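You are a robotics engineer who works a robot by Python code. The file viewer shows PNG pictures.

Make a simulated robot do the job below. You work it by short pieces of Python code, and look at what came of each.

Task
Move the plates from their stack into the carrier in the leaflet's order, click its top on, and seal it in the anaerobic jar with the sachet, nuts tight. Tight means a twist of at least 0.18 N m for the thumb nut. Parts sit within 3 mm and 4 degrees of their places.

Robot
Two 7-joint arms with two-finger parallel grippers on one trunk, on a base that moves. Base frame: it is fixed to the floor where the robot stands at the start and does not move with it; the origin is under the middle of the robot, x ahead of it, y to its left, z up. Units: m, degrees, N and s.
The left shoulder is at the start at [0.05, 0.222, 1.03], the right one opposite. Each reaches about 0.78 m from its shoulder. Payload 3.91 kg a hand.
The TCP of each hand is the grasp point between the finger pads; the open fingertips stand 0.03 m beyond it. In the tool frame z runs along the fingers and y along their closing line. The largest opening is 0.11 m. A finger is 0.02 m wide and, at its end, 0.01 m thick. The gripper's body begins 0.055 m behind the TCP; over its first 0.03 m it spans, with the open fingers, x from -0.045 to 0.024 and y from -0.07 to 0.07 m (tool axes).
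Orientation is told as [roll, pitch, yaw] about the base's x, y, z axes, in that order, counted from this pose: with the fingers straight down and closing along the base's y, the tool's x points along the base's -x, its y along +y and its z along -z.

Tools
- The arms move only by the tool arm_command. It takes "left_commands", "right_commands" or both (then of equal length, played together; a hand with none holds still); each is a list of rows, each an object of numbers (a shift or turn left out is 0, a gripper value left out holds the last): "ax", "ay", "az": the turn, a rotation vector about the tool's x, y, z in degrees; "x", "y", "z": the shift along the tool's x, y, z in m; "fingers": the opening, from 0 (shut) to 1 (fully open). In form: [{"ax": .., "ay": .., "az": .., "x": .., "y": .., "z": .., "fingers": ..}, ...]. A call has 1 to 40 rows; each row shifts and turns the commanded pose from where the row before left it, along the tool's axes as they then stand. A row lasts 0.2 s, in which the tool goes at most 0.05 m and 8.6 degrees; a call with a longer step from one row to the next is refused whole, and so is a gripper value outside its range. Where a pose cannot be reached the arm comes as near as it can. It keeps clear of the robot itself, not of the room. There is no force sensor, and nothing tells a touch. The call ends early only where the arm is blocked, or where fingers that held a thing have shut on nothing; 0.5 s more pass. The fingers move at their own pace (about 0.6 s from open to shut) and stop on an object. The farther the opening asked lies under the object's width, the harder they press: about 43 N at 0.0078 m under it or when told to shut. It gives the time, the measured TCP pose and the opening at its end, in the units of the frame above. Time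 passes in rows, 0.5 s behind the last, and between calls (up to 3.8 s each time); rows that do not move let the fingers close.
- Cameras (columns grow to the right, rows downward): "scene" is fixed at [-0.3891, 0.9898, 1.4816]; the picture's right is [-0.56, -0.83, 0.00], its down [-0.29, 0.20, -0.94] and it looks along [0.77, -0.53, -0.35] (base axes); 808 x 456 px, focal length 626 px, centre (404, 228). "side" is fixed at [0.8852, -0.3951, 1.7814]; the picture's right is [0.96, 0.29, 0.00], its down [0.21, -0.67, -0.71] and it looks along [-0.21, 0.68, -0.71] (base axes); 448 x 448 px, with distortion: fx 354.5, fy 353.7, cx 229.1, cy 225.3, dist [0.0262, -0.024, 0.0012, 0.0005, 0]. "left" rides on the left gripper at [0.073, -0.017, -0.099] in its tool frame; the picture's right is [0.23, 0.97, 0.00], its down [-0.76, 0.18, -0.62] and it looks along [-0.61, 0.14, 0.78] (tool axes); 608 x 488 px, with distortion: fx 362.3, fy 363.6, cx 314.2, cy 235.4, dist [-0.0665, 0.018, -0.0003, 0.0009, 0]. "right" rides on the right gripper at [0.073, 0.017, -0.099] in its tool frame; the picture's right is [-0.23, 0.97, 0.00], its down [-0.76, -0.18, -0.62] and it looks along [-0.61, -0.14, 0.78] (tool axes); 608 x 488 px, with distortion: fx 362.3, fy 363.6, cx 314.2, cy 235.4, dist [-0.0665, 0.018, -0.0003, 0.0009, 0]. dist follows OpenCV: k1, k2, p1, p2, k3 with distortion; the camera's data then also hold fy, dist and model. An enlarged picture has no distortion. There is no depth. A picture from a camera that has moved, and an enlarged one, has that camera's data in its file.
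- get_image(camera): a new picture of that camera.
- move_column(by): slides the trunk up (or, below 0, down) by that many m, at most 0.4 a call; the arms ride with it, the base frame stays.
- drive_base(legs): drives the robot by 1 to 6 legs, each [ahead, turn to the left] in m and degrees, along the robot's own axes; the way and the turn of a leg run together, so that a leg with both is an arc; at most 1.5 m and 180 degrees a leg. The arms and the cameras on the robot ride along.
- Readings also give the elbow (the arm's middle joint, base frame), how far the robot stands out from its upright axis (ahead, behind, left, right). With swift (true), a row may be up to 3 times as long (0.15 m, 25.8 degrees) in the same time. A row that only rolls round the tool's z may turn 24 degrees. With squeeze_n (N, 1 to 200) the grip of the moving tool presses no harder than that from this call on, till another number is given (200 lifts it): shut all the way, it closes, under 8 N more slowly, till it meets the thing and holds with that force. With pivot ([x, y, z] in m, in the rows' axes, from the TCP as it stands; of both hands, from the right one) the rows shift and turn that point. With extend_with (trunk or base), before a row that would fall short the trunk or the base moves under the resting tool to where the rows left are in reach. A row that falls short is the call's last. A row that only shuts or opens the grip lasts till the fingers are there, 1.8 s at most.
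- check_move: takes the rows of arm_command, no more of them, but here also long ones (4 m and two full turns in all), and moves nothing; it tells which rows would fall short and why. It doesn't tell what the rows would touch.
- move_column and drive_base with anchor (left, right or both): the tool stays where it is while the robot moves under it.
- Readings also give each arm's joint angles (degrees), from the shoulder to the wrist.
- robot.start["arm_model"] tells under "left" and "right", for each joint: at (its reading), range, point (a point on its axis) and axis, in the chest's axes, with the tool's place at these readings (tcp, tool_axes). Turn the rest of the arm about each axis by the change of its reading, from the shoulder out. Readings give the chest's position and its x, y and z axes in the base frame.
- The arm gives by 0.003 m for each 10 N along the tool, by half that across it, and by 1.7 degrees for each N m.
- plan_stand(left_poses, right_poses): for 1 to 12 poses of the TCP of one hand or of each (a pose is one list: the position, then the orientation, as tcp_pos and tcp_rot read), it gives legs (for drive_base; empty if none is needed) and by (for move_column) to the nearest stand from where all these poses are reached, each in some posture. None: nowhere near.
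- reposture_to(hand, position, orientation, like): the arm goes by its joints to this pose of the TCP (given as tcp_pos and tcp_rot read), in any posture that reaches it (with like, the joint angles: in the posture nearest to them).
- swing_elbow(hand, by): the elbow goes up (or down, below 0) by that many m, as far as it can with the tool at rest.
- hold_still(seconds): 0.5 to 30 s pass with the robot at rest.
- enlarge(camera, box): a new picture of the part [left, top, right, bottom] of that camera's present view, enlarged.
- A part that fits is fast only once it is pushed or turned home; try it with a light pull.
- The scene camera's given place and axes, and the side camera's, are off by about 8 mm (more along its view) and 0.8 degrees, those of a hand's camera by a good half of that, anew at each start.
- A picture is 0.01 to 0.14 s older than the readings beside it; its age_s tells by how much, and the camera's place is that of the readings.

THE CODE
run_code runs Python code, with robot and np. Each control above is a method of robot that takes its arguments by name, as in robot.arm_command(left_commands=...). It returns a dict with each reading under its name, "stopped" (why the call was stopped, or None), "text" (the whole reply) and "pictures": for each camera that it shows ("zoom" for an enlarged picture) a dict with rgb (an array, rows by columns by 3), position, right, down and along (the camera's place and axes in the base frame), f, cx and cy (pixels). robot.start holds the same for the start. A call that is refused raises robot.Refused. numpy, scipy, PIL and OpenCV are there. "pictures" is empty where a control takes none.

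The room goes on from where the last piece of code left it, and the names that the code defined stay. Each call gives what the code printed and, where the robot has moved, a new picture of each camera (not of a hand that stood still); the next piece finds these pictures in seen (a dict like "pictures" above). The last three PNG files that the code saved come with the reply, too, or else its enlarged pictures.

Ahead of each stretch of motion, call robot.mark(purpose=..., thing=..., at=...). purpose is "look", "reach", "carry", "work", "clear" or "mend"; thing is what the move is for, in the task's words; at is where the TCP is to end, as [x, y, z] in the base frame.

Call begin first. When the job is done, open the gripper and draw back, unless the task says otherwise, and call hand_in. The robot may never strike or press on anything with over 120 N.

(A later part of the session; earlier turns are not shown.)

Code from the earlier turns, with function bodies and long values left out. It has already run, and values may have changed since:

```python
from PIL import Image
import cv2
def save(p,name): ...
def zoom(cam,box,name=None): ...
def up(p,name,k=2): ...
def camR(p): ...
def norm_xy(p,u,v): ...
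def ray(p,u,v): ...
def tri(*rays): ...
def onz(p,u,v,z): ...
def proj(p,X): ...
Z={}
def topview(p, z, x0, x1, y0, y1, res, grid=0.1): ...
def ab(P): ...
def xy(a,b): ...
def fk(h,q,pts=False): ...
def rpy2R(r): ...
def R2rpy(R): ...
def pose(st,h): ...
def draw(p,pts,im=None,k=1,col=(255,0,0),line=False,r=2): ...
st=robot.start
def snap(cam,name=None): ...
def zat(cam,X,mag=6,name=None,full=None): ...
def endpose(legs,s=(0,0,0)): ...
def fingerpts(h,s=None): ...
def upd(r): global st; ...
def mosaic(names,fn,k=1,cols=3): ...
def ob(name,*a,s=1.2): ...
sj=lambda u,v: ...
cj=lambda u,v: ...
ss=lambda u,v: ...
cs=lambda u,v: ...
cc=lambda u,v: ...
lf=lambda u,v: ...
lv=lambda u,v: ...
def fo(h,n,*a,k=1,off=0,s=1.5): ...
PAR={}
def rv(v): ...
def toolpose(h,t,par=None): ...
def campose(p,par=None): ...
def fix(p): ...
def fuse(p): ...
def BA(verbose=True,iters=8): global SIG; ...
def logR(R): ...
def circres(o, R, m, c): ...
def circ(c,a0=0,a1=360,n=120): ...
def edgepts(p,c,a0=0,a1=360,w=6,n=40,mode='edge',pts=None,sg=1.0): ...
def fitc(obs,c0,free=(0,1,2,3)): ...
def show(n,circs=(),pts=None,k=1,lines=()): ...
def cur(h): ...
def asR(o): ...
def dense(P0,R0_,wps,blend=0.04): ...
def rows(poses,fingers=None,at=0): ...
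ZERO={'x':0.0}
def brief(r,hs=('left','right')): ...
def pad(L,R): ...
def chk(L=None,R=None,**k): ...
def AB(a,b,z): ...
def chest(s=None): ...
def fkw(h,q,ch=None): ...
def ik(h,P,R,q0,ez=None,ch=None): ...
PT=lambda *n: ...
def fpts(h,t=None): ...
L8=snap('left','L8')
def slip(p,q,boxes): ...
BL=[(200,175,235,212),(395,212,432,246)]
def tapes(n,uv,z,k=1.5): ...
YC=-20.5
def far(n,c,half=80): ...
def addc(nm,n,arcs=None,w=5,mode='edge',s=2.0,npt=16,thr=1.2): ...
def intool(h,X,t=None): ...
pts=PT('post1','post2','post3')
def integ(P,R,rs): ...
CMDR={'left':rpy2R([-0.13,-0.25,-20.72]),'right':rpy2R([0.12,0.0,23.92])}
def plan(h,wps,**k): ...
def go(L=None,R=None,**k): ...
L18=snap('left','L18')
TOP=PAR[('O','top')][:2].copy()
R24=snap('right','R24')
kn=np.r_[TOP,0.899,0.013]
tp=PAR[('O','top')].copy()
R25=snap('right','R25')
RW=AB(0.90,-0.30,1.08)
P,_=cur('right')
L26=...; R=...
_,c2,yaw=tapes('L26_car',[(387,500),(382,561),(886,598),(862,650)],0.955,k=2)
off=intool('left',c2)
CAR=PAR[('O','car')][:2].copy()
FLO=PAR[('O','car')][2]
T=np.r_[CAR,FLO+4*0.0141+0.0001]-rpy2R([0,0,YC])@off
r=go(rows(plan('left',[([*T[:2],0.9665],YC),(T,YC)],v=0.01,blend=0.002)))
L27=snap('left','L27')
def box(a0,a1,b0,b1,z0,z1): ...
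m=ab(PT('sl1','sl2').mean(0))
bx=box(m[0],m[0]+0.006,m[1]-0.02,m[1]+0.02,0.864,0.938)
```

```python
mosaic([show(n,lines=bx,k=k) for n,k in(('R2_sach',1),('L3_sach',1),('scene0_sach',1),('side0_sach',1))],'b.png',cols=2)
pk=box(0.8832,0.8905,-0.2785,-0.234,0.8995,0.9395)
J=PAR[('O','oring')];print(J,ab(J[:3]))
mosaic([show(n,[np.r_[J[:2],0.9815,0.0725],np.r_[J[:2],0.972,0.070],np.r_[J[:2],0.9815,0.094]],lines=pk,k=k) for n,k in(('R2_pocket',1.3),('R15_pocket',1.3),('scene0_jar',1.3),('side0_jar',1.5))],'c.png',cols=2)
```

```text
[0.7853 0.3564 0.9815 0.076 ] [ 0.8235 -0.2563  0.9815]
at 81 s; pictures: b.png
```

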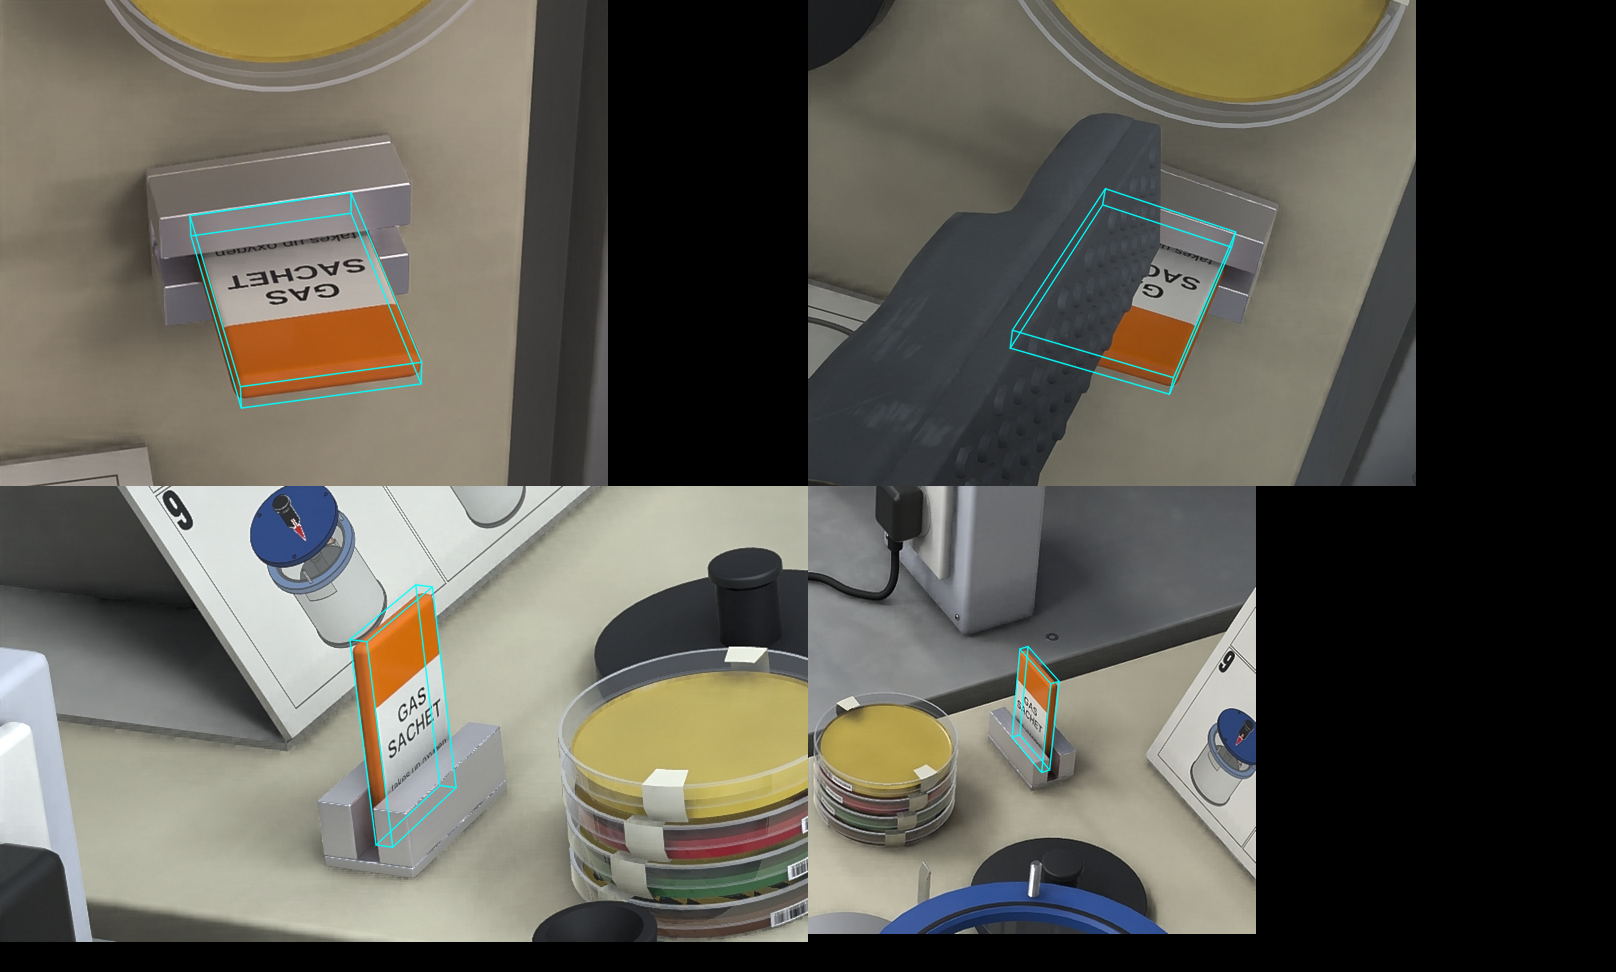

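View /workdir/runs/start0/c.png

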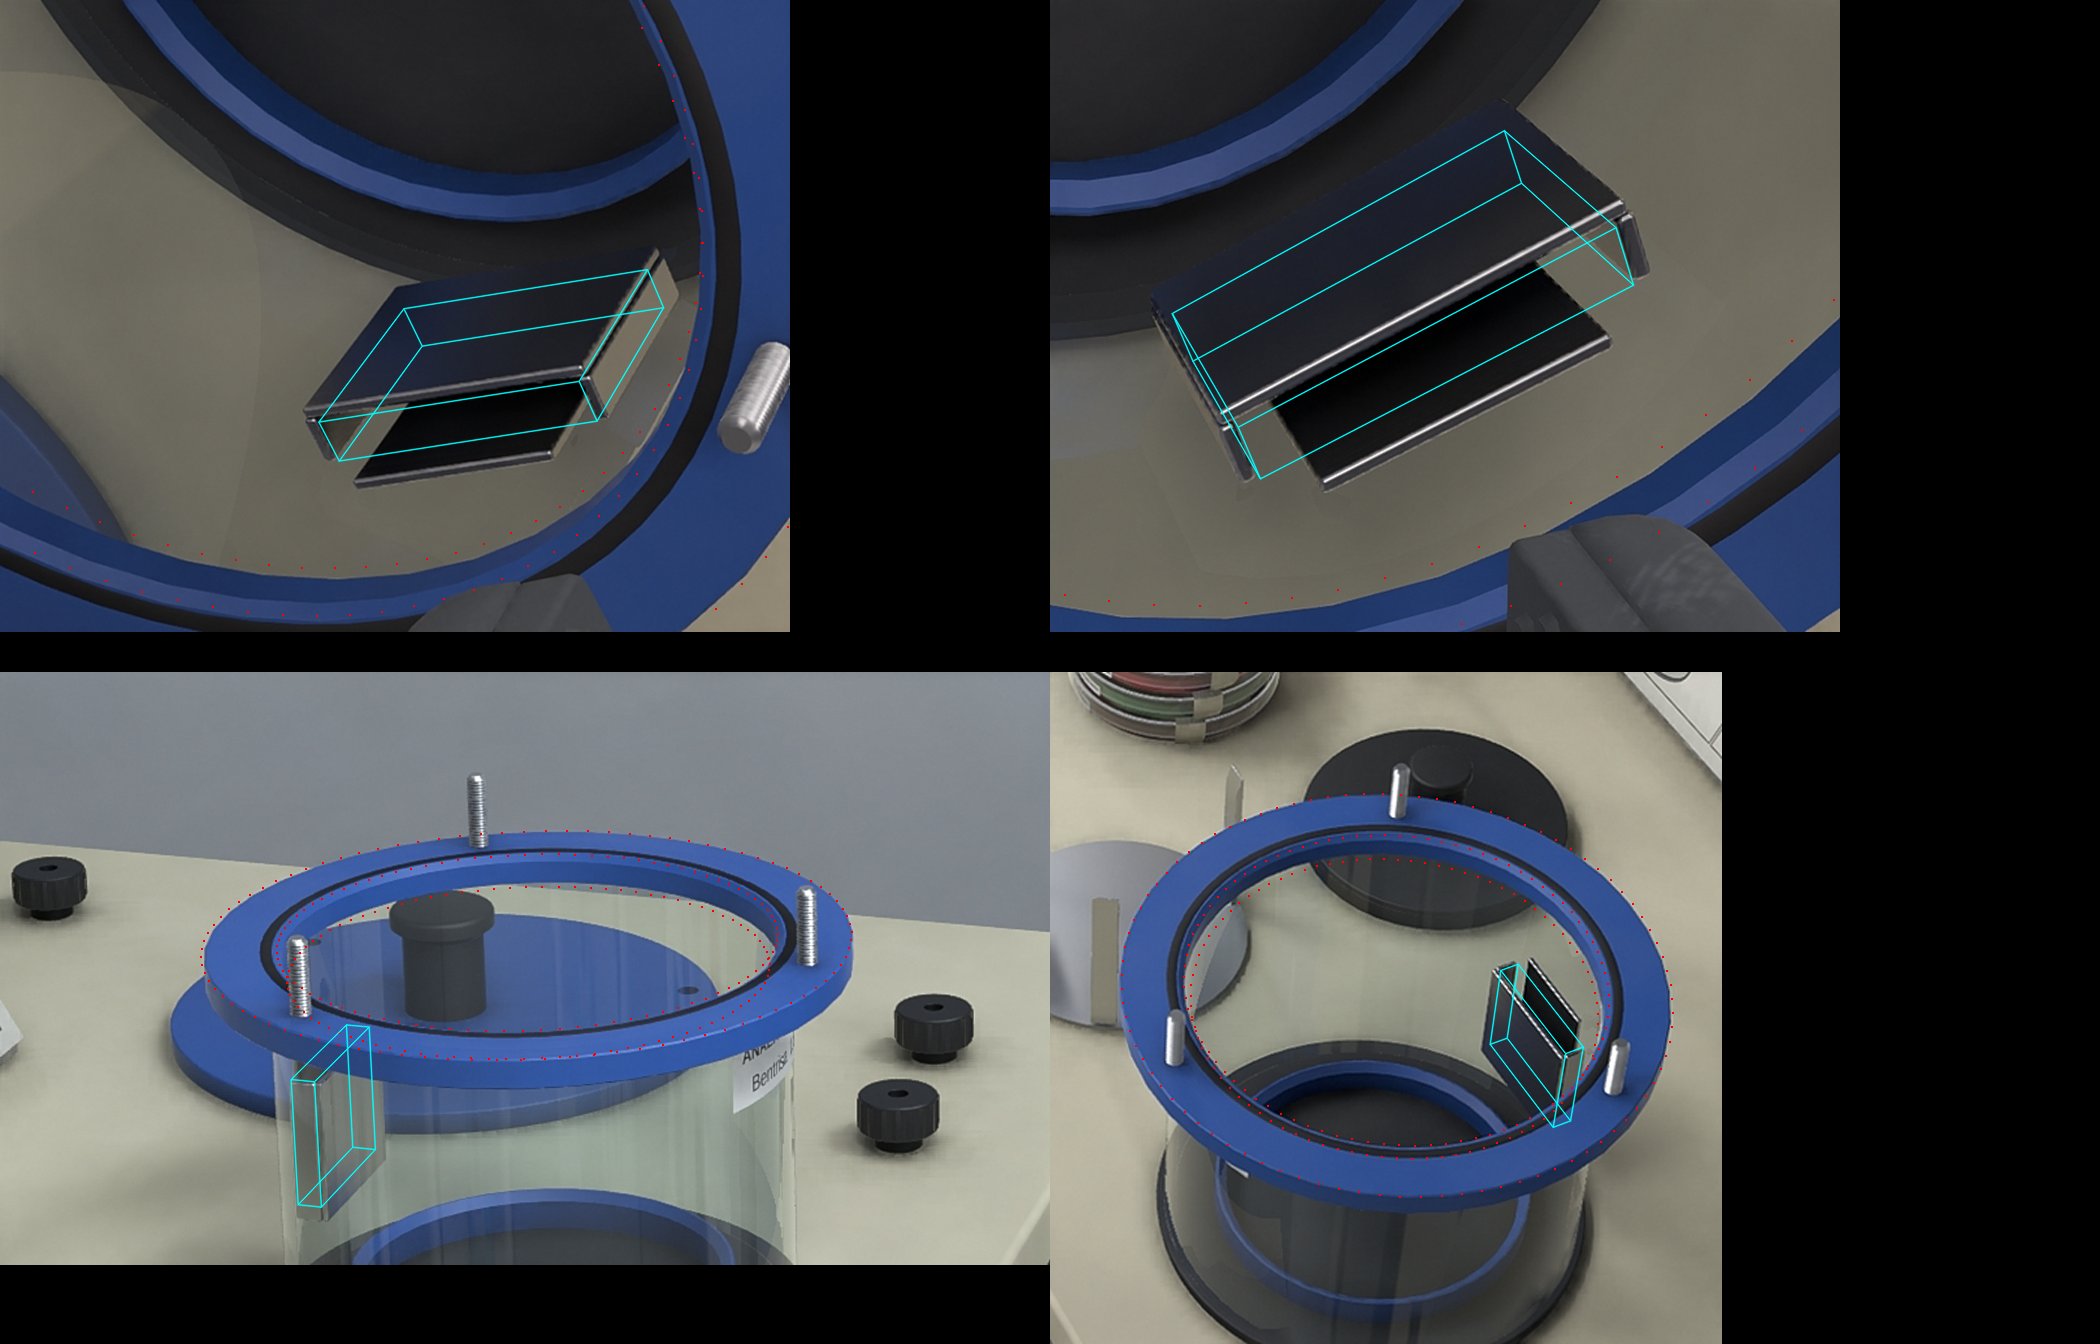

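```python
_mosaic=mosaic
def mosaic(names,fn,k=1,cols=3):
    _mosaic(names,fn,k,cols);im=Image.open(fn)
    if max(im.size)>1990: print('TOO BIG',fn,im.size)
def tcp_for(tip,R): return np.array(tip)-asR(R)@np.array([0,0,0.029])
qL=np.array(st['left_joint angles'])
for th in(0,6,10,14):
    Rs=[0,-th,-48.3]
    for nm,tip in(('holder',AB(0.998,0.0385,0.926)),('over',AB(0.887,-0.256,1.07)),('in',AB(0.887,-0.256,0.985))):
        q,e=ik('left',tcp_for(tip,Rs),Rs,qL,1.2);print(th,nm,q.round(1),round(e,4))
R27=snap('right','R27');P,Rm=cur('right');zat('right',P+Rm@[0,0,0.031],1.7,'R27_top',R27)
def fit_top(n,z0=0.031):
    t=Z[n]['t'];P,Rm=toolpose('right',t);c0=np.r_[P+Rm@[0,0,z0],PAR[('O','top')][3]]
    y=R2rpy(Rm)[2]
    for w in(12,4):
        uv=np.vstack([e for e in (edgepts(n,c0,y+a,y+b,w,10) for a,b in((-110,-60),(-18,18),(60,110))) if len(e)]);c0,e=fitc([(n,uv)],c0,(0,1,2))
    return c0,intool('right',c0[:3],t),e
a=fit_top('R25_top');b=fit_top('R27_top');print(a,b,sep='\n')
mosaic([show('R25_top',[a[0]],k=1.5),show('R27_top',[b[0]],k=1.5)],'a.png')
```

```text
0 holder [  90.    15.3 -103.3   59.1   96.9  -78.6  -50.1] 0.0
0 over [102.1 -23.  -89.5  45.7 100.9 -93.7 -24. ] 0.01
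0 in [ 89.9 -23.  -90.   47.3  89.8 -89.3 -22.9] 0.0068
6 holder [  89.9   18.5 -103.3   60.5  101.5  -74.7  -53. ] 0.0
6 over [  89.1  -23.   -66.2   48.2   75.3 -101.7  -24.1] 0.0
6 in [ 89.  -19.4 -88.7  51.6  90.5 -85.1 -22.2] 0.0
10 holder [  89.9   20.4 -103.7   61.2  105.1  -72.1  -55.3] 0.0
10 over [ 87.5 -19.5 -65.9  53.6  76.7 -99.1 -22.4] 0.0
10 in [ 89.  -15.8 -89.4  56.6  92.3 -80.9 -21.1] 0.0
14 holder [  90.    22.2 -104.4   61.5  109.1  -69.5  -58.1] 0.0
14 over [ 87.7 -15.6 -68.5  58.3  81.2 -94.4 -20.8] 0.0
14 in [ 89.1 -12.4 -90.2  60.9  94.1 -76.4 -20.5] 0.0
(array([0.7668, 0.557 , 0.8709, 0.0543]), array([-0.0012,  0.0001,  0.0305]), 0.22)
(array([0.8739, 0.3726, 1.0491, 0.0543]), array([-0.0012,  0.0002,  0.0306]), 0.17)
at 81 s; pictures: a.png
```

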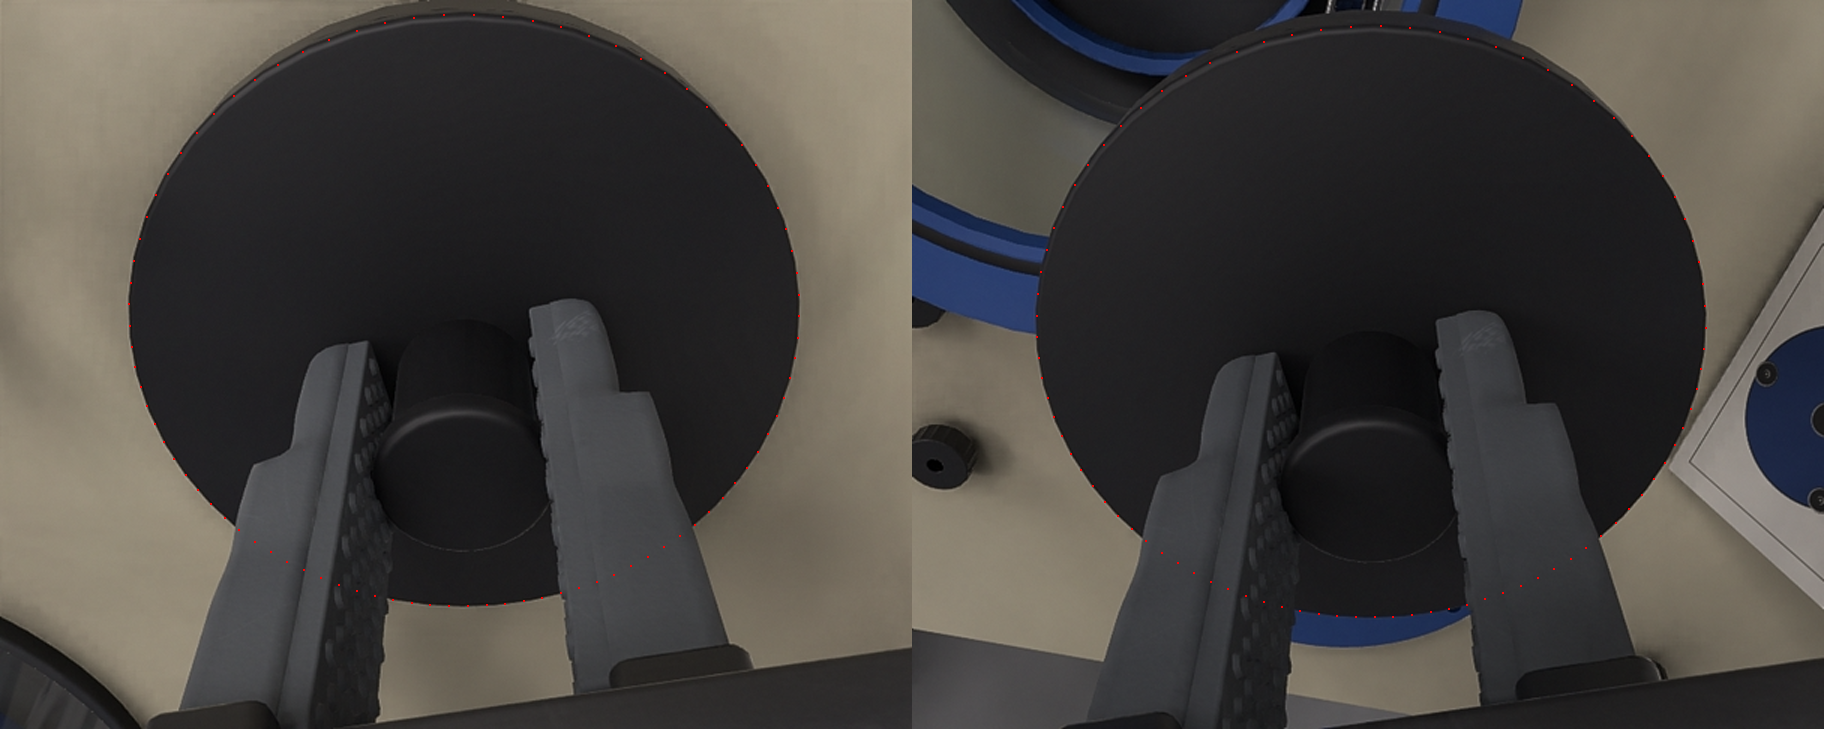

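```python
X,e=tri(ray(fix('SC'),154,305),ray(fix('SI'),262,151));print('socket box corner',ab(X),e)
RS=[0,-12,-48.3];P,_=cur('left');Hs=tcp_for(AB(0.998,0.0385,0.953),RS)
g=tcp_for(AB(0.998,0.0385,0.925),RS);print('camera at grasp',ab(g+asR(RS)@[0.08,-0.02,-0.1]))
assert X[2]<1.0
robot.mark(purpose='reach',thing='sachet',at=g.tolist())
P1=P+[-0.0004,0.0007,-0.0009]
L=rows([(P,CMDR['left']),(P1,CMDR['left'])])+[ZERO,{'fingers':0.96}]+rows(plan('left',[([*P1[:2],1.025],None),(Hs+[0,0,0.04],RS),(Hs,RS)],v=0.035,blend=0.04,ramp=2.5,start=(P1,CMDR['left'])),fingers=0.25,at=5)
c=chk(L)
if 'short' not in c['text']:
    r=go(L,squeeze_n=200)
    zat('scene',[*CAR,0.89],6,'scene28');zat('side',[*CAR,0.9],6,'side28')
    OT=np.array([-0.0012,0.0002,0.0306]);CAR2=CAR+[0.0003,-0.0007]
    T=np.r_[CAR2,0.952]-rpy2R([0,0,YC])@OT
    robot.mark(purpose='carry',thing='carrier top',at=(T-[0,0,0.017]).tolist())
    R=rows(plan('right',[([*T[:2],1.075],YC),(T,YC)],v=0.035,blend=0.035,ramp=2.5));c=chk(None,R)
    if 'short' not in c['text'] and not r['stopped']:
        r=go(None,R)
        R29=snap('right','R29');zat('right',[*CAR,0.935],1.45,'R29_car',R29);zat('scene',[*CAR,0.91],6,'scene29');zat('side',[*CAR,0.91],6,'side29')
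        mosaic([show('R29_car',[PAR[('O','car')]],pts,1.5),np.vstack([show('scene28',[PAR[('O','car')]],pts),show('scene29',[np.r_[CAR2,0.952,0.0543]],pts)])],'a.png')
```

```text
socket box corner [1.0303 0.1708 0.9878] [0.0054, 0.0054]
camera at grasp [0.978  0.1436 1.0345]
every row is in reach
t 85.1 stopped: None chest [0.3942, 0.2214, 1.2095]
  left [0.714, 0.6993, 0.9832] [0.2, -11.9, -48.2] open 0.0276 q [85.3, 22.9, -89.7, 62.9, 96.4, -79.5, -54.2] elbow [0.403, 0.684, 1.1843]
  fused left [0.7141 0.6988 0.9832] [  0.1898 -11.8901 -48.211 ]
every row is in reach
t 87.9 stopped: None chest [0.3939, 0.2218, 1.2085]
  right [0.6569, 0.4656, 0.9836] [-0.1, 0.1, -20.6] open 0.0241 q [113.6, 11.0, -120.9, 109.0, 106.3, -59.2, 152.5] elbow [0.8097, 0.2647, 1.3186]
  fused right [0.6565 0.4655 0.9832] [ -0.0499   0.1205 -20.5983]
at 88 s; pictures: scene, right, left, side, a.png
```

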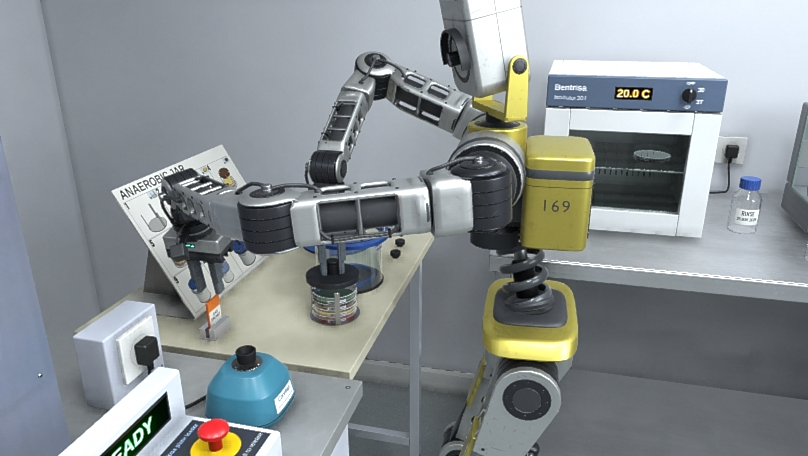

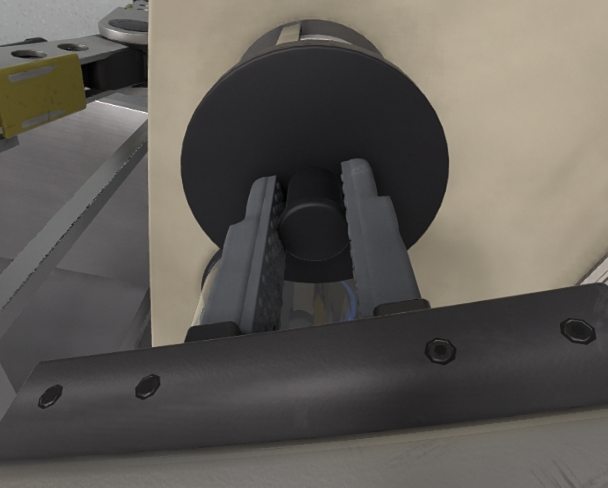

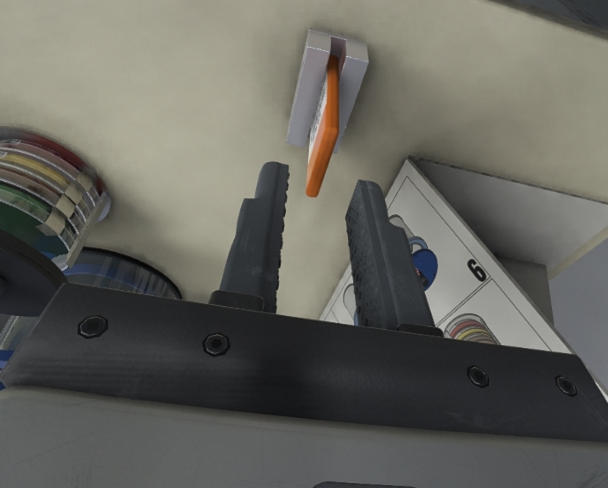

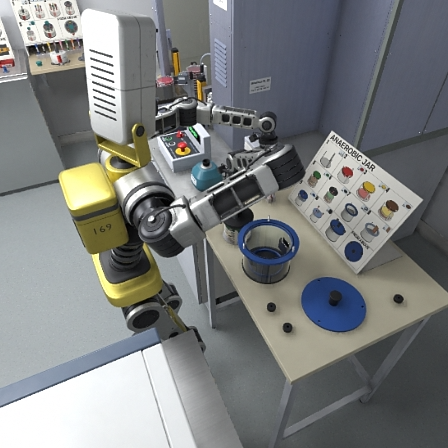

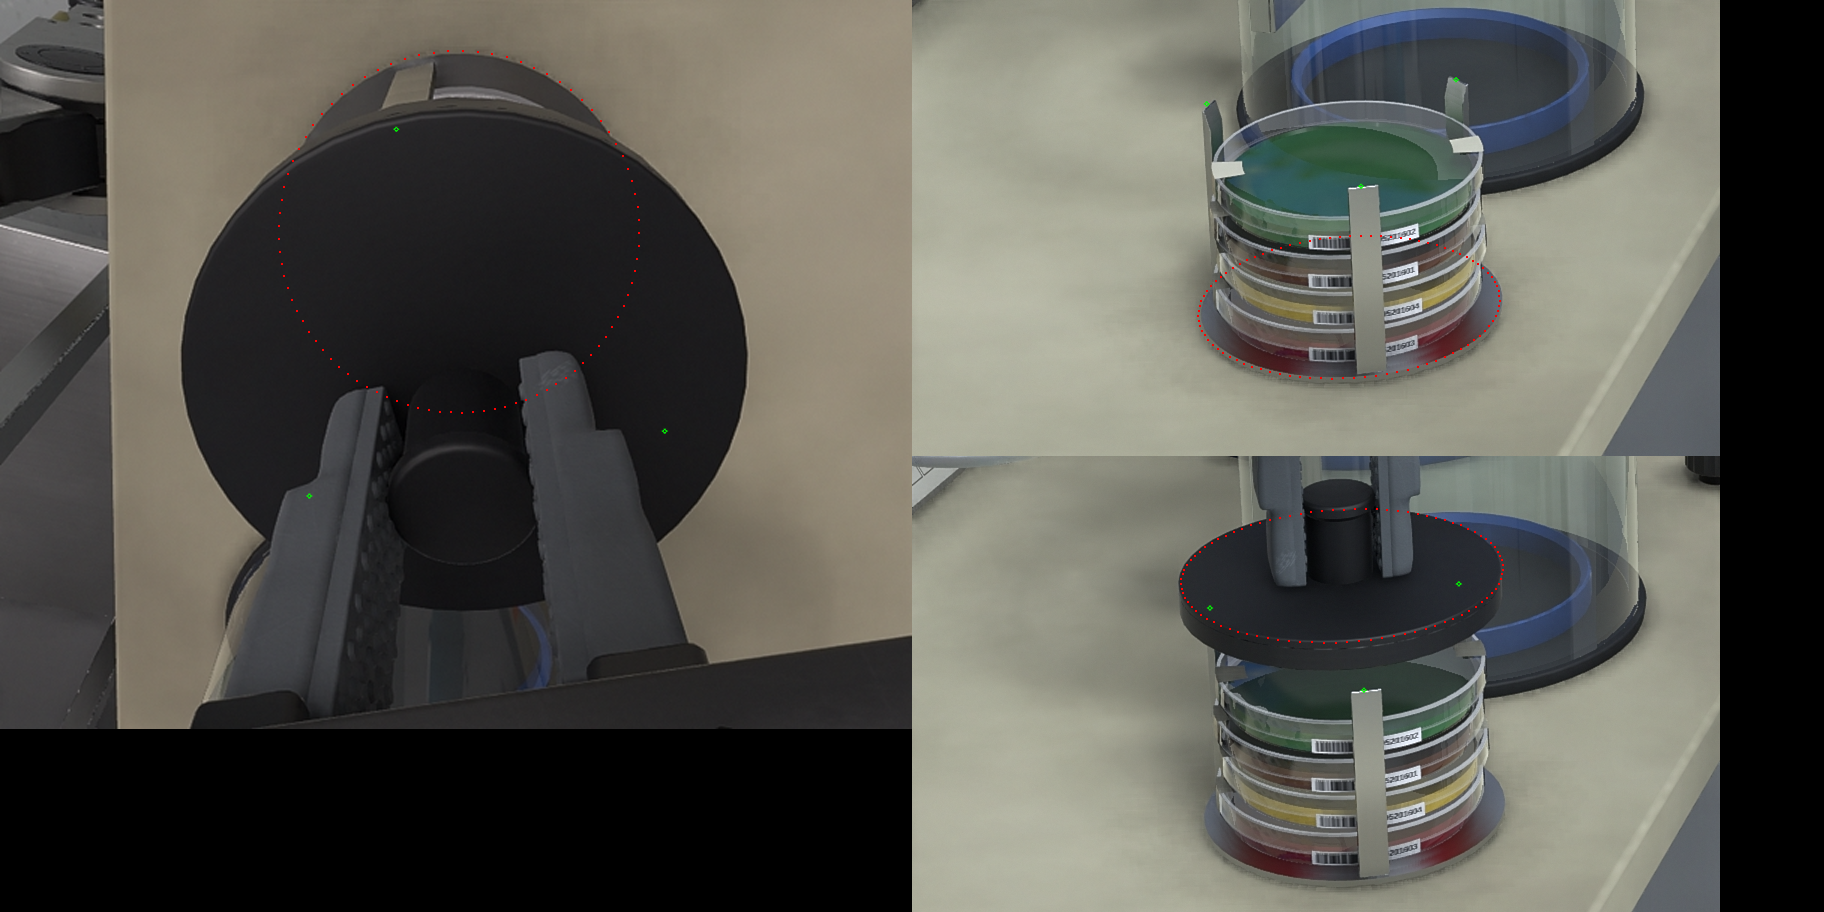

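```python
def fitauto(spec,c0,free=(0,1),ws=(7,3),mode='edge',npt=14):
    c=np.array(c0,float)
    for w in ws:
        o=[]
        for n,arcs in spec:
            e=[edgepts(n,c,a,b,w,npt,mode) for a,b in arcs];e=[x for x in e if len(x)]
            if e:o.append((n,np.vstack(e)))
        c,err=fitc(o,c,free)
    return c,err
car0=PAR[('O','car')]
a,e=fitauto([('scene28',[(80,150),(170,255)]),('side28',[(175,270),(290,310)])],car0,ws=(3,2));print(a,e)
a0,e=fitauto([('scene0_car',[(80,150),(170,255)]),('side0_car',[(175,270),(290,310)])],car0,ws=(3,2));print(a0,e)
a1,e=fitauto([('R29_car',[(95,150),(170,205)])],car0);print('hand',a1,e,intool('right',a1[:3]))
b=fit_top('R29_car');print(b)
tw,e=fitauto([('scene29',[(-115,-75),(10,55)]),('side29',[(-10,60)])],b[0]);print(tw,e)
mosaic([show('side28',[a],pts,2),show('side29',[a,tw],None,2)],'a.png')
```

```text
[0.658  0.4626 0.8627 0.0519] 0.15
[0.6578 0.4636 0.8627 0.0519] 0.24
hand [0.6582 0.4636 0.8627 0.0519] 0.05 [-0.0025 -0.0011  0.1204]
(array([0.6576, 0.4652, 0.9526, 0.0543]), array([-0.0012,  0.0001,  0.0306]), 0.03)
[0.6578 0.4643 0.9526 0.0543] 0.32
at 88 s; pictures: a.png
```

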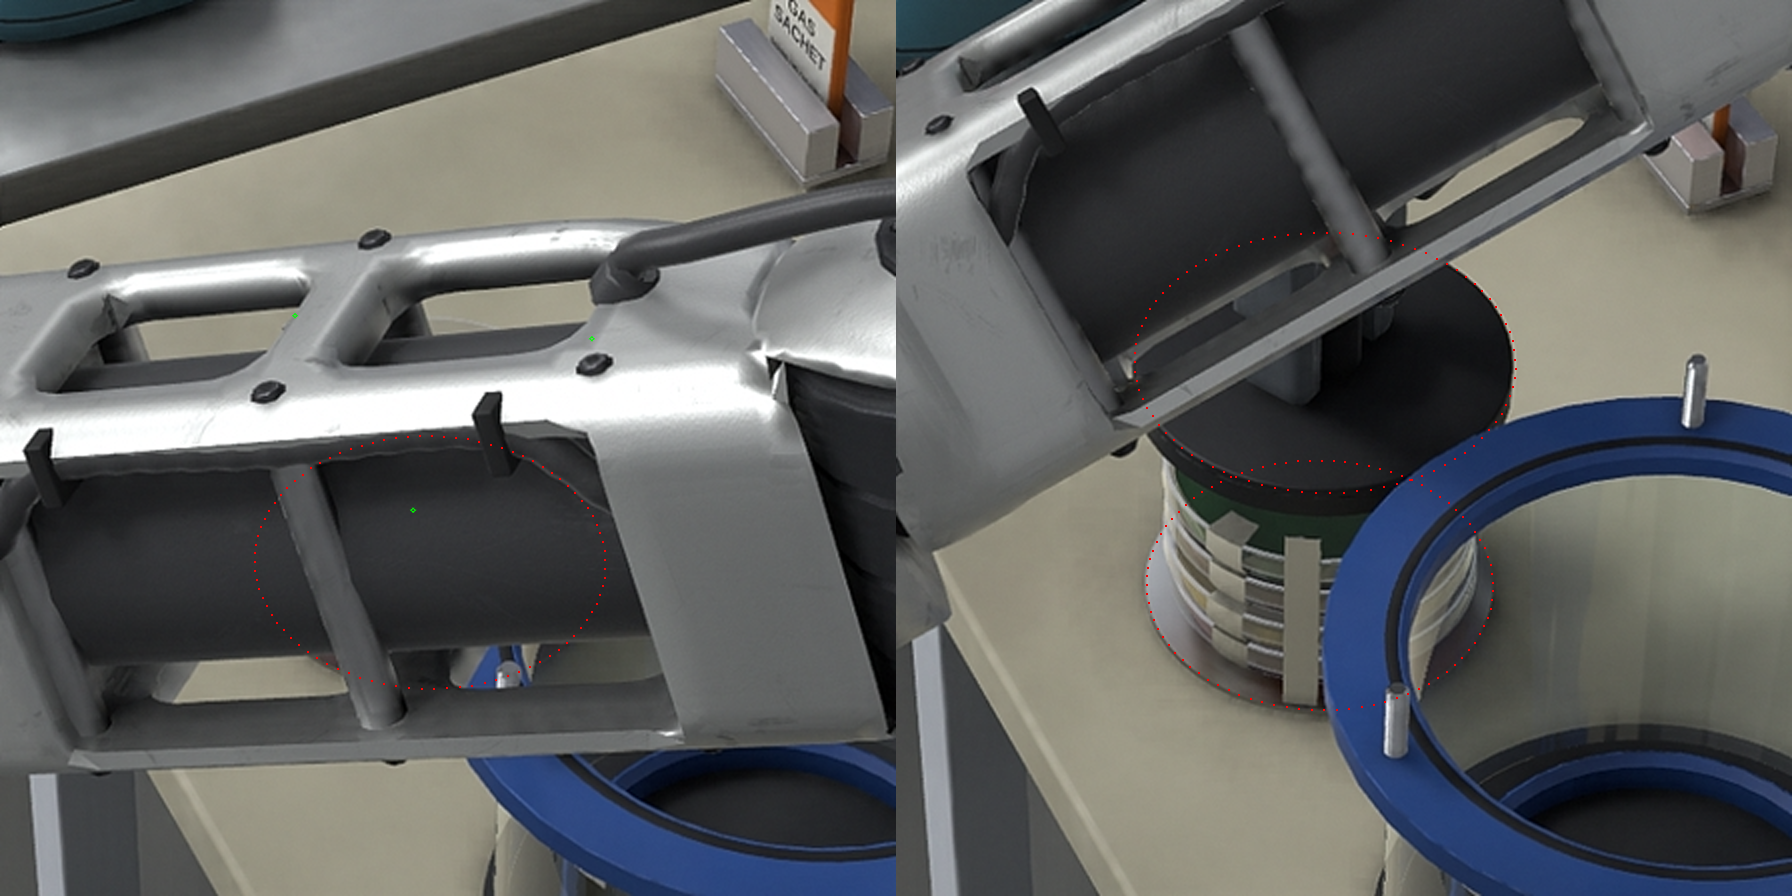

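```python
def nudge(h,d,n=3):
    P=cur(h)[0];Rc=CMDR[h];s=(1-np.cos(np.linspace(0,np.pi,n+1)))/2
    return rows([(P+np.array(d)*x,Rc) for x in s])
def top_state(tag):
    Rr=snap('right','R'+tag);n='R'+tag+'_car';zat('right',[*CAR,0.93],1.45,n,Rr);zat('scene',[*CAR,0.91],6,'scene'+tag)
    a1,e=fitauto([(n,[(95,150),(170,205)])],car0);b=fit_top(n)
    print('carrier',a1,e,'top',b,'diff mm',((a1-b[0])[:2]*1000).round(2));return (a1-b[0])[:2],b[0]
r=go(None,nudge('right',[0.0005,-0.0016,-0.0085]))
d,b=top_state('30')
if np.linalg.norm(d)<0.001:
    r=go(None,nudge('right',[*(0.7*d),0.9365-b[2]],4))
    d,b=top_state('31')
    mosaic([show('R31_car',[car0],None,1.5),np.vstack([show('scene30'),show('scene31',[b])])],'a.png')
```

```text
t 88.8 stopped: None chest [0.3939, 0.2218, 1.2085]
  right [0.6559, 0.4616, 0.9746] [-0.1, 0.0, -20.6] open 0.0241 q [112.7, 10.9, -121.9, 109.2, 105.0, -58.3, 153.1] elbow [0.8129, 0.2668, 1.3101]
  fused right [0.6566 0.4622 0.9747] [ -0.1701   0.0154 -20.6032]
carrier [0.6577 0.4622 0.8627 0.0519] 0.08 top (array([0.6577, 0.4617, 0.9441, 0.0543]), array([-0.0012,  0.0001,  0.0306]), 0.13) diff mm [-0.04  0.46]
t 90.0 stopped: None chest [0.3944, 0.222, 1.2074]
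  right [0.6557, 0.463, 0.9666] [-0.1, 0.0, -20.6] open 0.0241 q [112.5, 10.0, -123.3, 108.9, 104.6, -56.7, 153.3] elbow [0.8097, 0.2677, 1.3095]
  fused right [0.6559 0.4629 0.9664] [ -0.1709   0.0262 -20.5739]
carrier [0.6569 0.4627 0.8627 0.0519] 0.04 top (array([0.6571, 0.4625, 0.9359, 0.0543]), array([-0.0012,  0.0001,  0.0305]), 0.22) diff mm [-0.2   0.17]
at 90 s; pictures: scene, right, side, a.png
```

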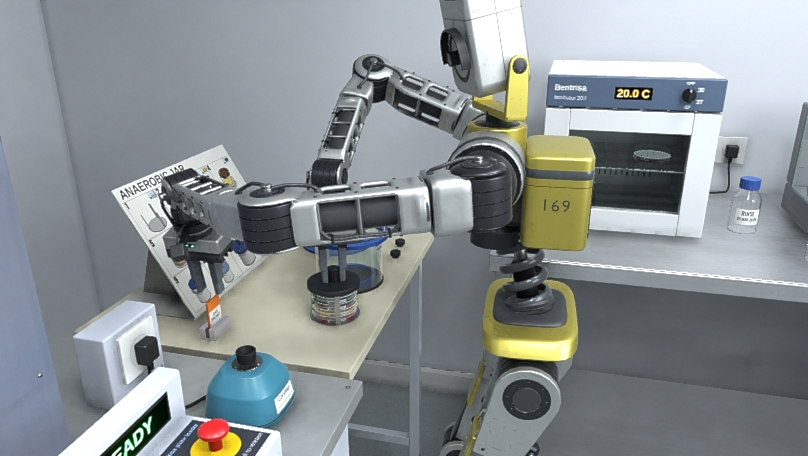

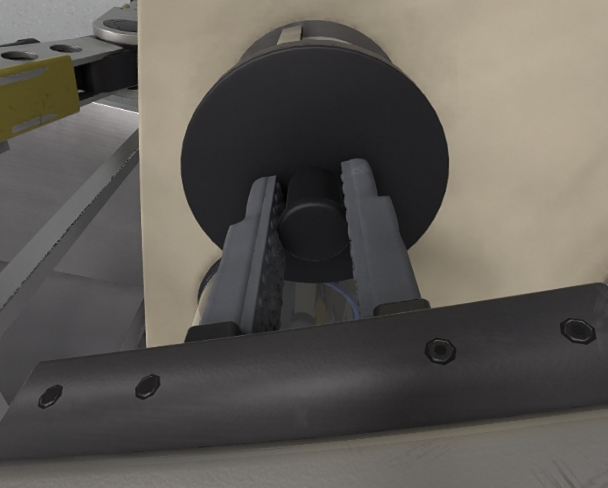

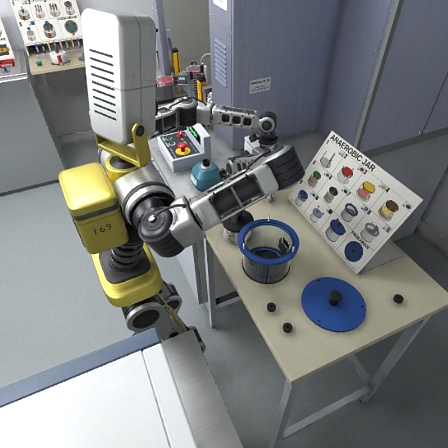

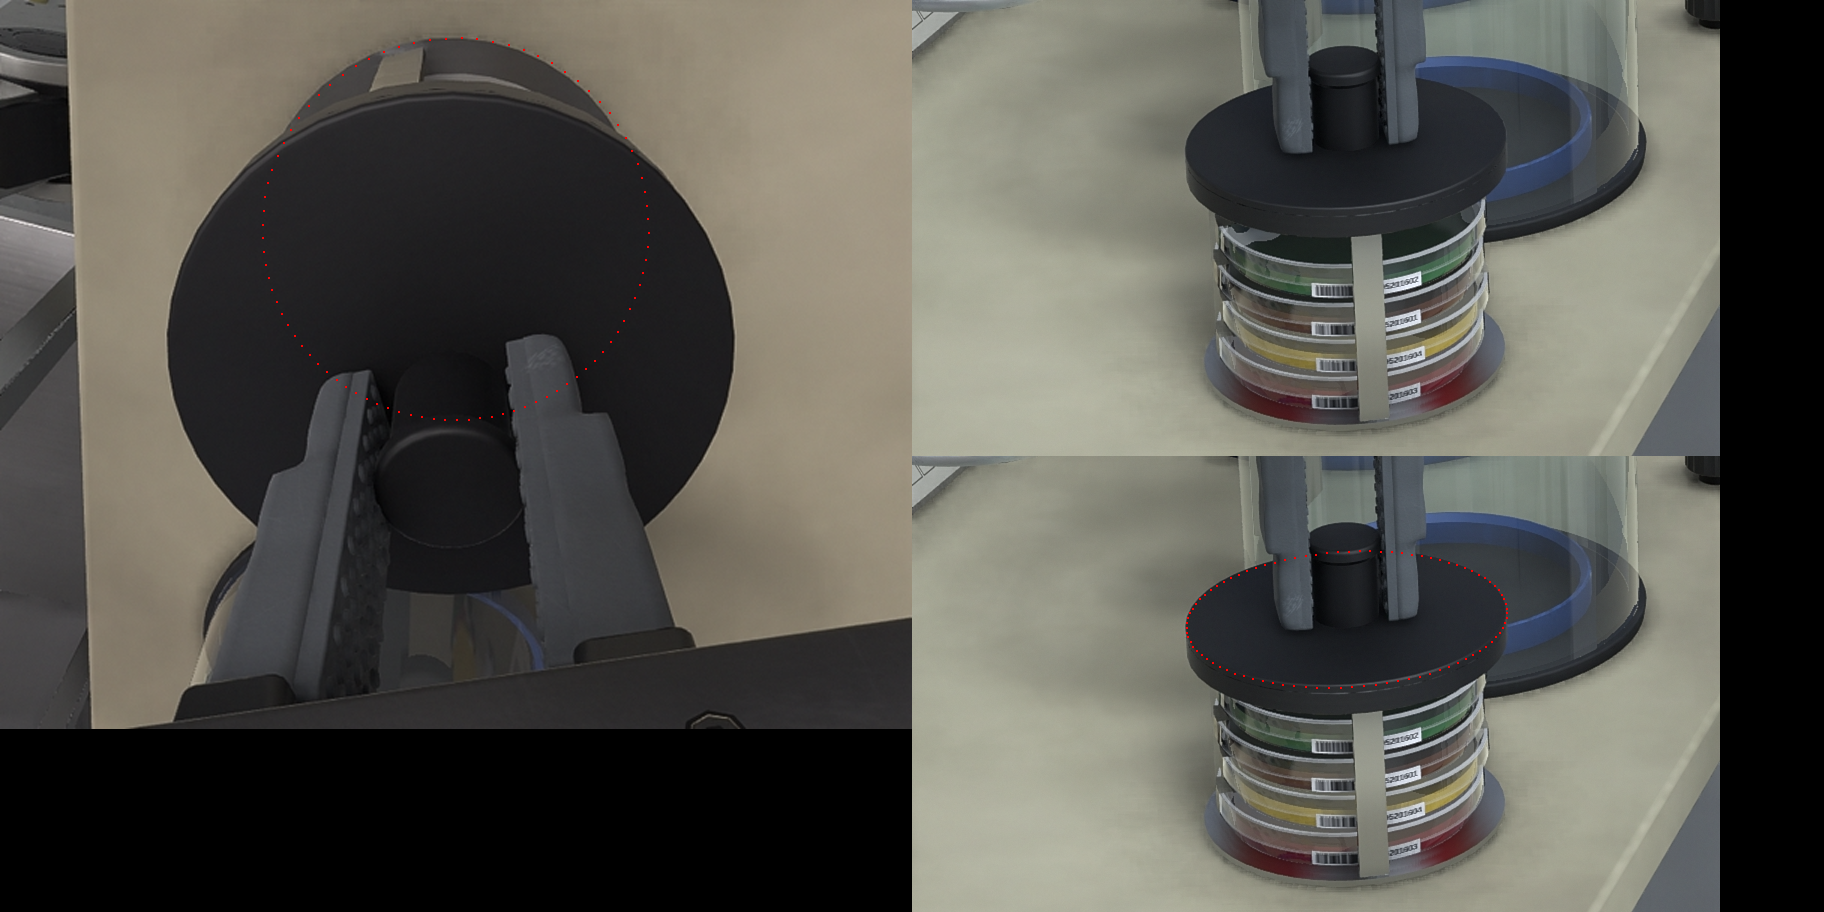

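```python
P,_=cur('right')
robot.mark(purpose='work',thing='carrier top',at=(P-[0,0,0.001]).tolist())
r=go(None,[{'z':0.002}]*4+[ZERO])
d,b=top_state('32')
def shift(p,q,box,m=40):
    l,t,r_,b=box;H,W=q['rgb'].shape[:2];l2,t2=max(l-m,0),max(t-m,0)
    A=cv2.resize(p['rgb'][t:b,l:r_],None,fx=4,fy=4,interpolation=cv2.INTER_CUBIC);B=cv2.resize(q['rgb'][t2:b+m,l2:r_+m],None,fx=4,fy=4,interpolation=cv2.INTER_CUBIC)
    _,v,_,loc=cv2.minMaxLoc(cv2.matchTemplate(B,A,cv2.TM_CCOEFF_NORMED));return np.array([loc[0]/4+l2-l,loc[1]/4+t2-t,round(v,2)])
bt=(262,110,340,200);bl=(395,345,515,415)
print('top',shift(Z['scene30'],Z['scene31'],(262,95,340,185)),shift(Z['scene31'],Z['scene32'],bt),'plates',shift(Z['scene31'],Z['scene32'],bl))
if not r['stopped']:
    r=go(None,[{'z':-0.004},{'z':-0.004},{'z':-0.003},{'z':-0.003}])
    zat('scene',[*CAR,0.91],6,'scene33')
    print('top',shift(Z['scene32'],Z['scene33'],bt),'plates',shift(Z['scene32'],Z['scene33'],bl,25))
    mosaic(['scene32','scene33'],'a.png')
```

```text
t 91.1 stopped: None chest [0.3936, 0.222, 1.2083]
  right [0.6576, 0.4632, 0.9655] [-0.2, 0.0, -20.6] open 0.0241 q [112.0, 9.9, -123.3, 108.5, 104.5, -56.8, 153.2] elbow [0.8101, 0.2694, 1.3096]
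  fused right [0.6568 0.4635 0.9652] [ -0.2188  -0.0175 -20.6754]
carrier [0.658  0.4631 0.8627 0.0519] 0.2 top (array([0.6579, 0.4631, 0.9347, 0.0543]), array([-0.0011,  0.0001,  0.0305]), 0.05) diff mm [ 0.11 -0.01]
top [ 0.75 19.75  0.99] [-0.25  5.75  1.  ] plates [0.   0.25 0.99]
t 92.2 stopped: None chest [0.3934, 0.2224, 1.2082]
  right [0.6566, 0.4628, 0.9724] [-0.1, 0.0, -20.6] open 0.0241 q [112.9, 10.5, -122.5, 109.1, 105.2, -57.6, 153.0] elbow [0.8061, 0.2687, 1.3131]
  fused right [0.6565 0.4632 0.9725] [ -0.1295   0.0366 -20.5857]
top [ -0.75 -20.25   0.98] plates [ -0.25 -20.75   0.97]
at 92 s; pictures: scene, right, side, a.png
```

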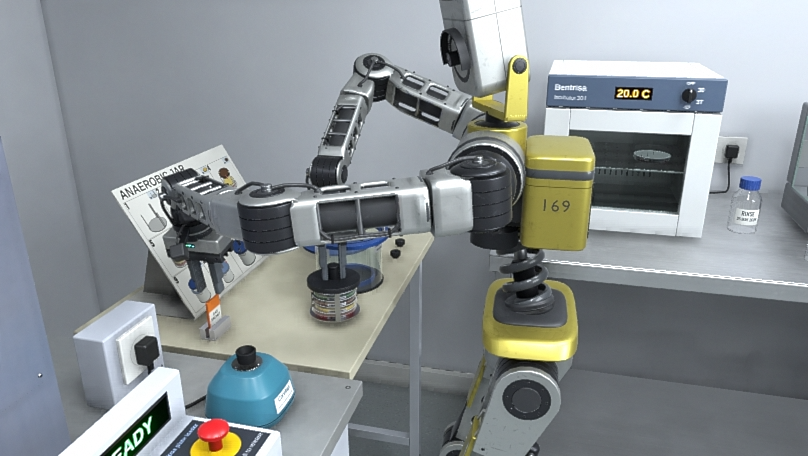

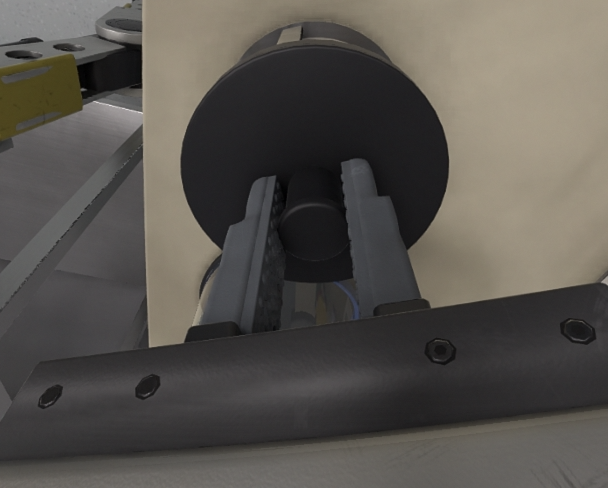

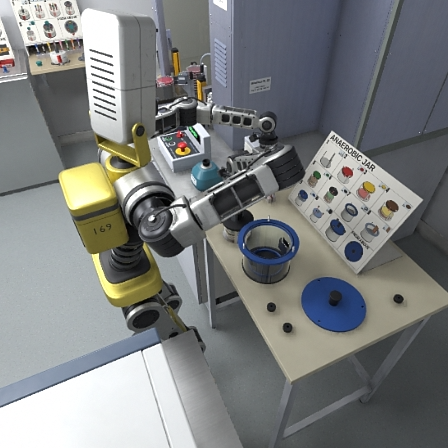

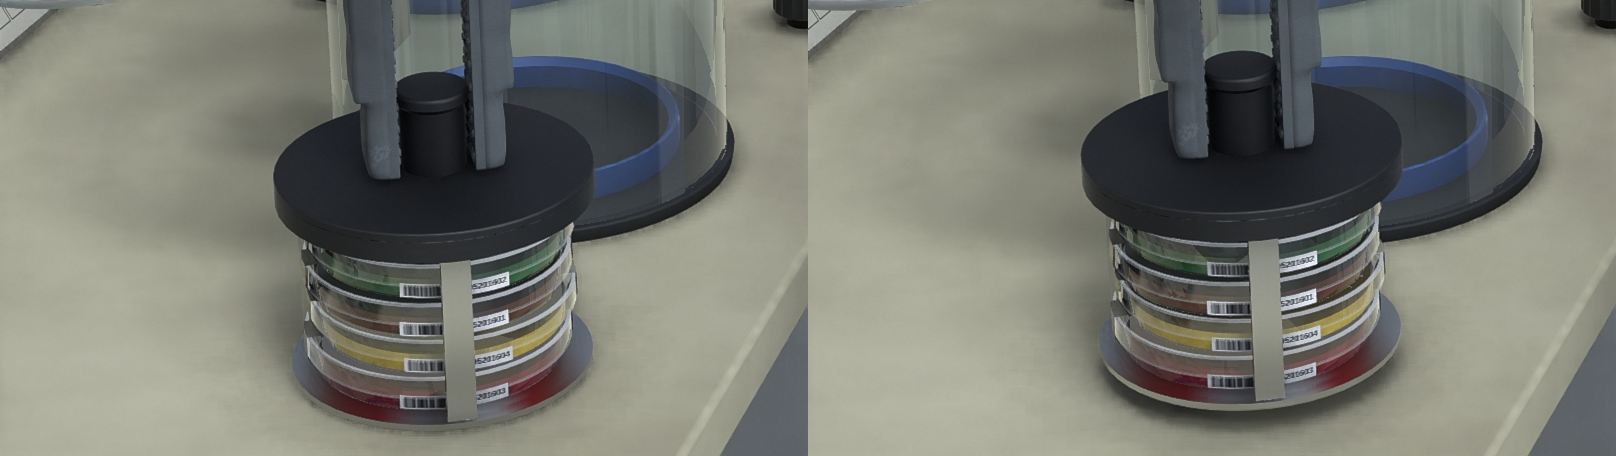

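```python
J=PAR[('O','oring')].copy()
ri,e=fitc([('R15_ring',[(145,30),(160,110),(295,206),(440,120),(478,20)]),('scene0_car',[(500,38),(420,50),(580,46)]),('side0_jar',[(434/2,554/2),(340/2,570/2)]),('R2_jar',[(282,175),(410,292)])],[*J[:2],0.865,0.0535]);print('inner bottom',ri,e)
ri,e=fitauto([('R15_ring',[(-60,110)]),('scene0_car',[(-80,20)]),('side0_jar',[(60,140)])],ri,(0,1,2,3),ws=(4,2));print('inner bottom',ri,e)
ro,e=fitauto([('R15_ring',[(-60,110)]),('scene0_car',[(-80,20)]),('side0_jar',[(60,140)])],[*J[:2],0.876,0.0575],(0,1,2,3),ws=(5,2));print('outer top',ro,e)
print('studs centre',PT('studA','studB','studC').mean(0),J)
OT=np.array([-0.0011,0.0001,0.0305]);P,_=cur('right');T=np.r_[J[:2],0]-rpy2R([0,0,YC])@OT
robot.mark(purpose='carry',thing='carrier',at=[*T[:2],0.971])
wps=[([*P[:2],1.125],YC),([*T[:2],1.125],YC),([*T[:2],1.085],YC)]
c=chk(None,rows(plan('right',wps+[([*T[:2],0.97],YC)],v=0.03,blend=0.025)))
if 'short' not in c['text']:
    R33=snap('right','R33')
    r=go(None,rows(plan('right',wps,v=0.022,blend=0.025,ramp=3)))
    R34=snap('right','R34');zat('scene',[*J[:2],1.0],4,'scene34');zat('side',[*J[:2],1.0],4,'side34')
    print(shift(R33,R34,(255,25,370,80),8))
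    mosaic([show('R34',[J,ro],PT('studA','studB','studC'),1.5),show('side34',[],None,2)],'a.png')
```

```text
inner bottom [0.7845 0.3568 0.8664 0.0535] 0.57
inner bottom [0.7847 0.3562 0.8658 0.0534] 0.08
outer top [0.7846 0.3561 0.8775 0.0574] 0.24
studs centre [0.7847 0.3562 1.0044] [0.7853 0.3564 0.9815 0.076 ]
every row is in reach
t 96.4 stopped: None chest [0.3935, 0.2224, 1.208]
  right [0.7851, 0.3558, 1.0863] [0.3, -0.1, -20.6] open 0.0241 q [127.1, 46.8, -119.5, 119.4, 111.0, -77.6, 129.3] elbow [0.8581, 0.0801, 1.3313]
  fused right [0.7853 0.3563 1.0867] [  0.2974  -0.1117 -20.612 ]
[8.   8.   0.54]
at 96 s; pictures: scene, right, side, a.png
```

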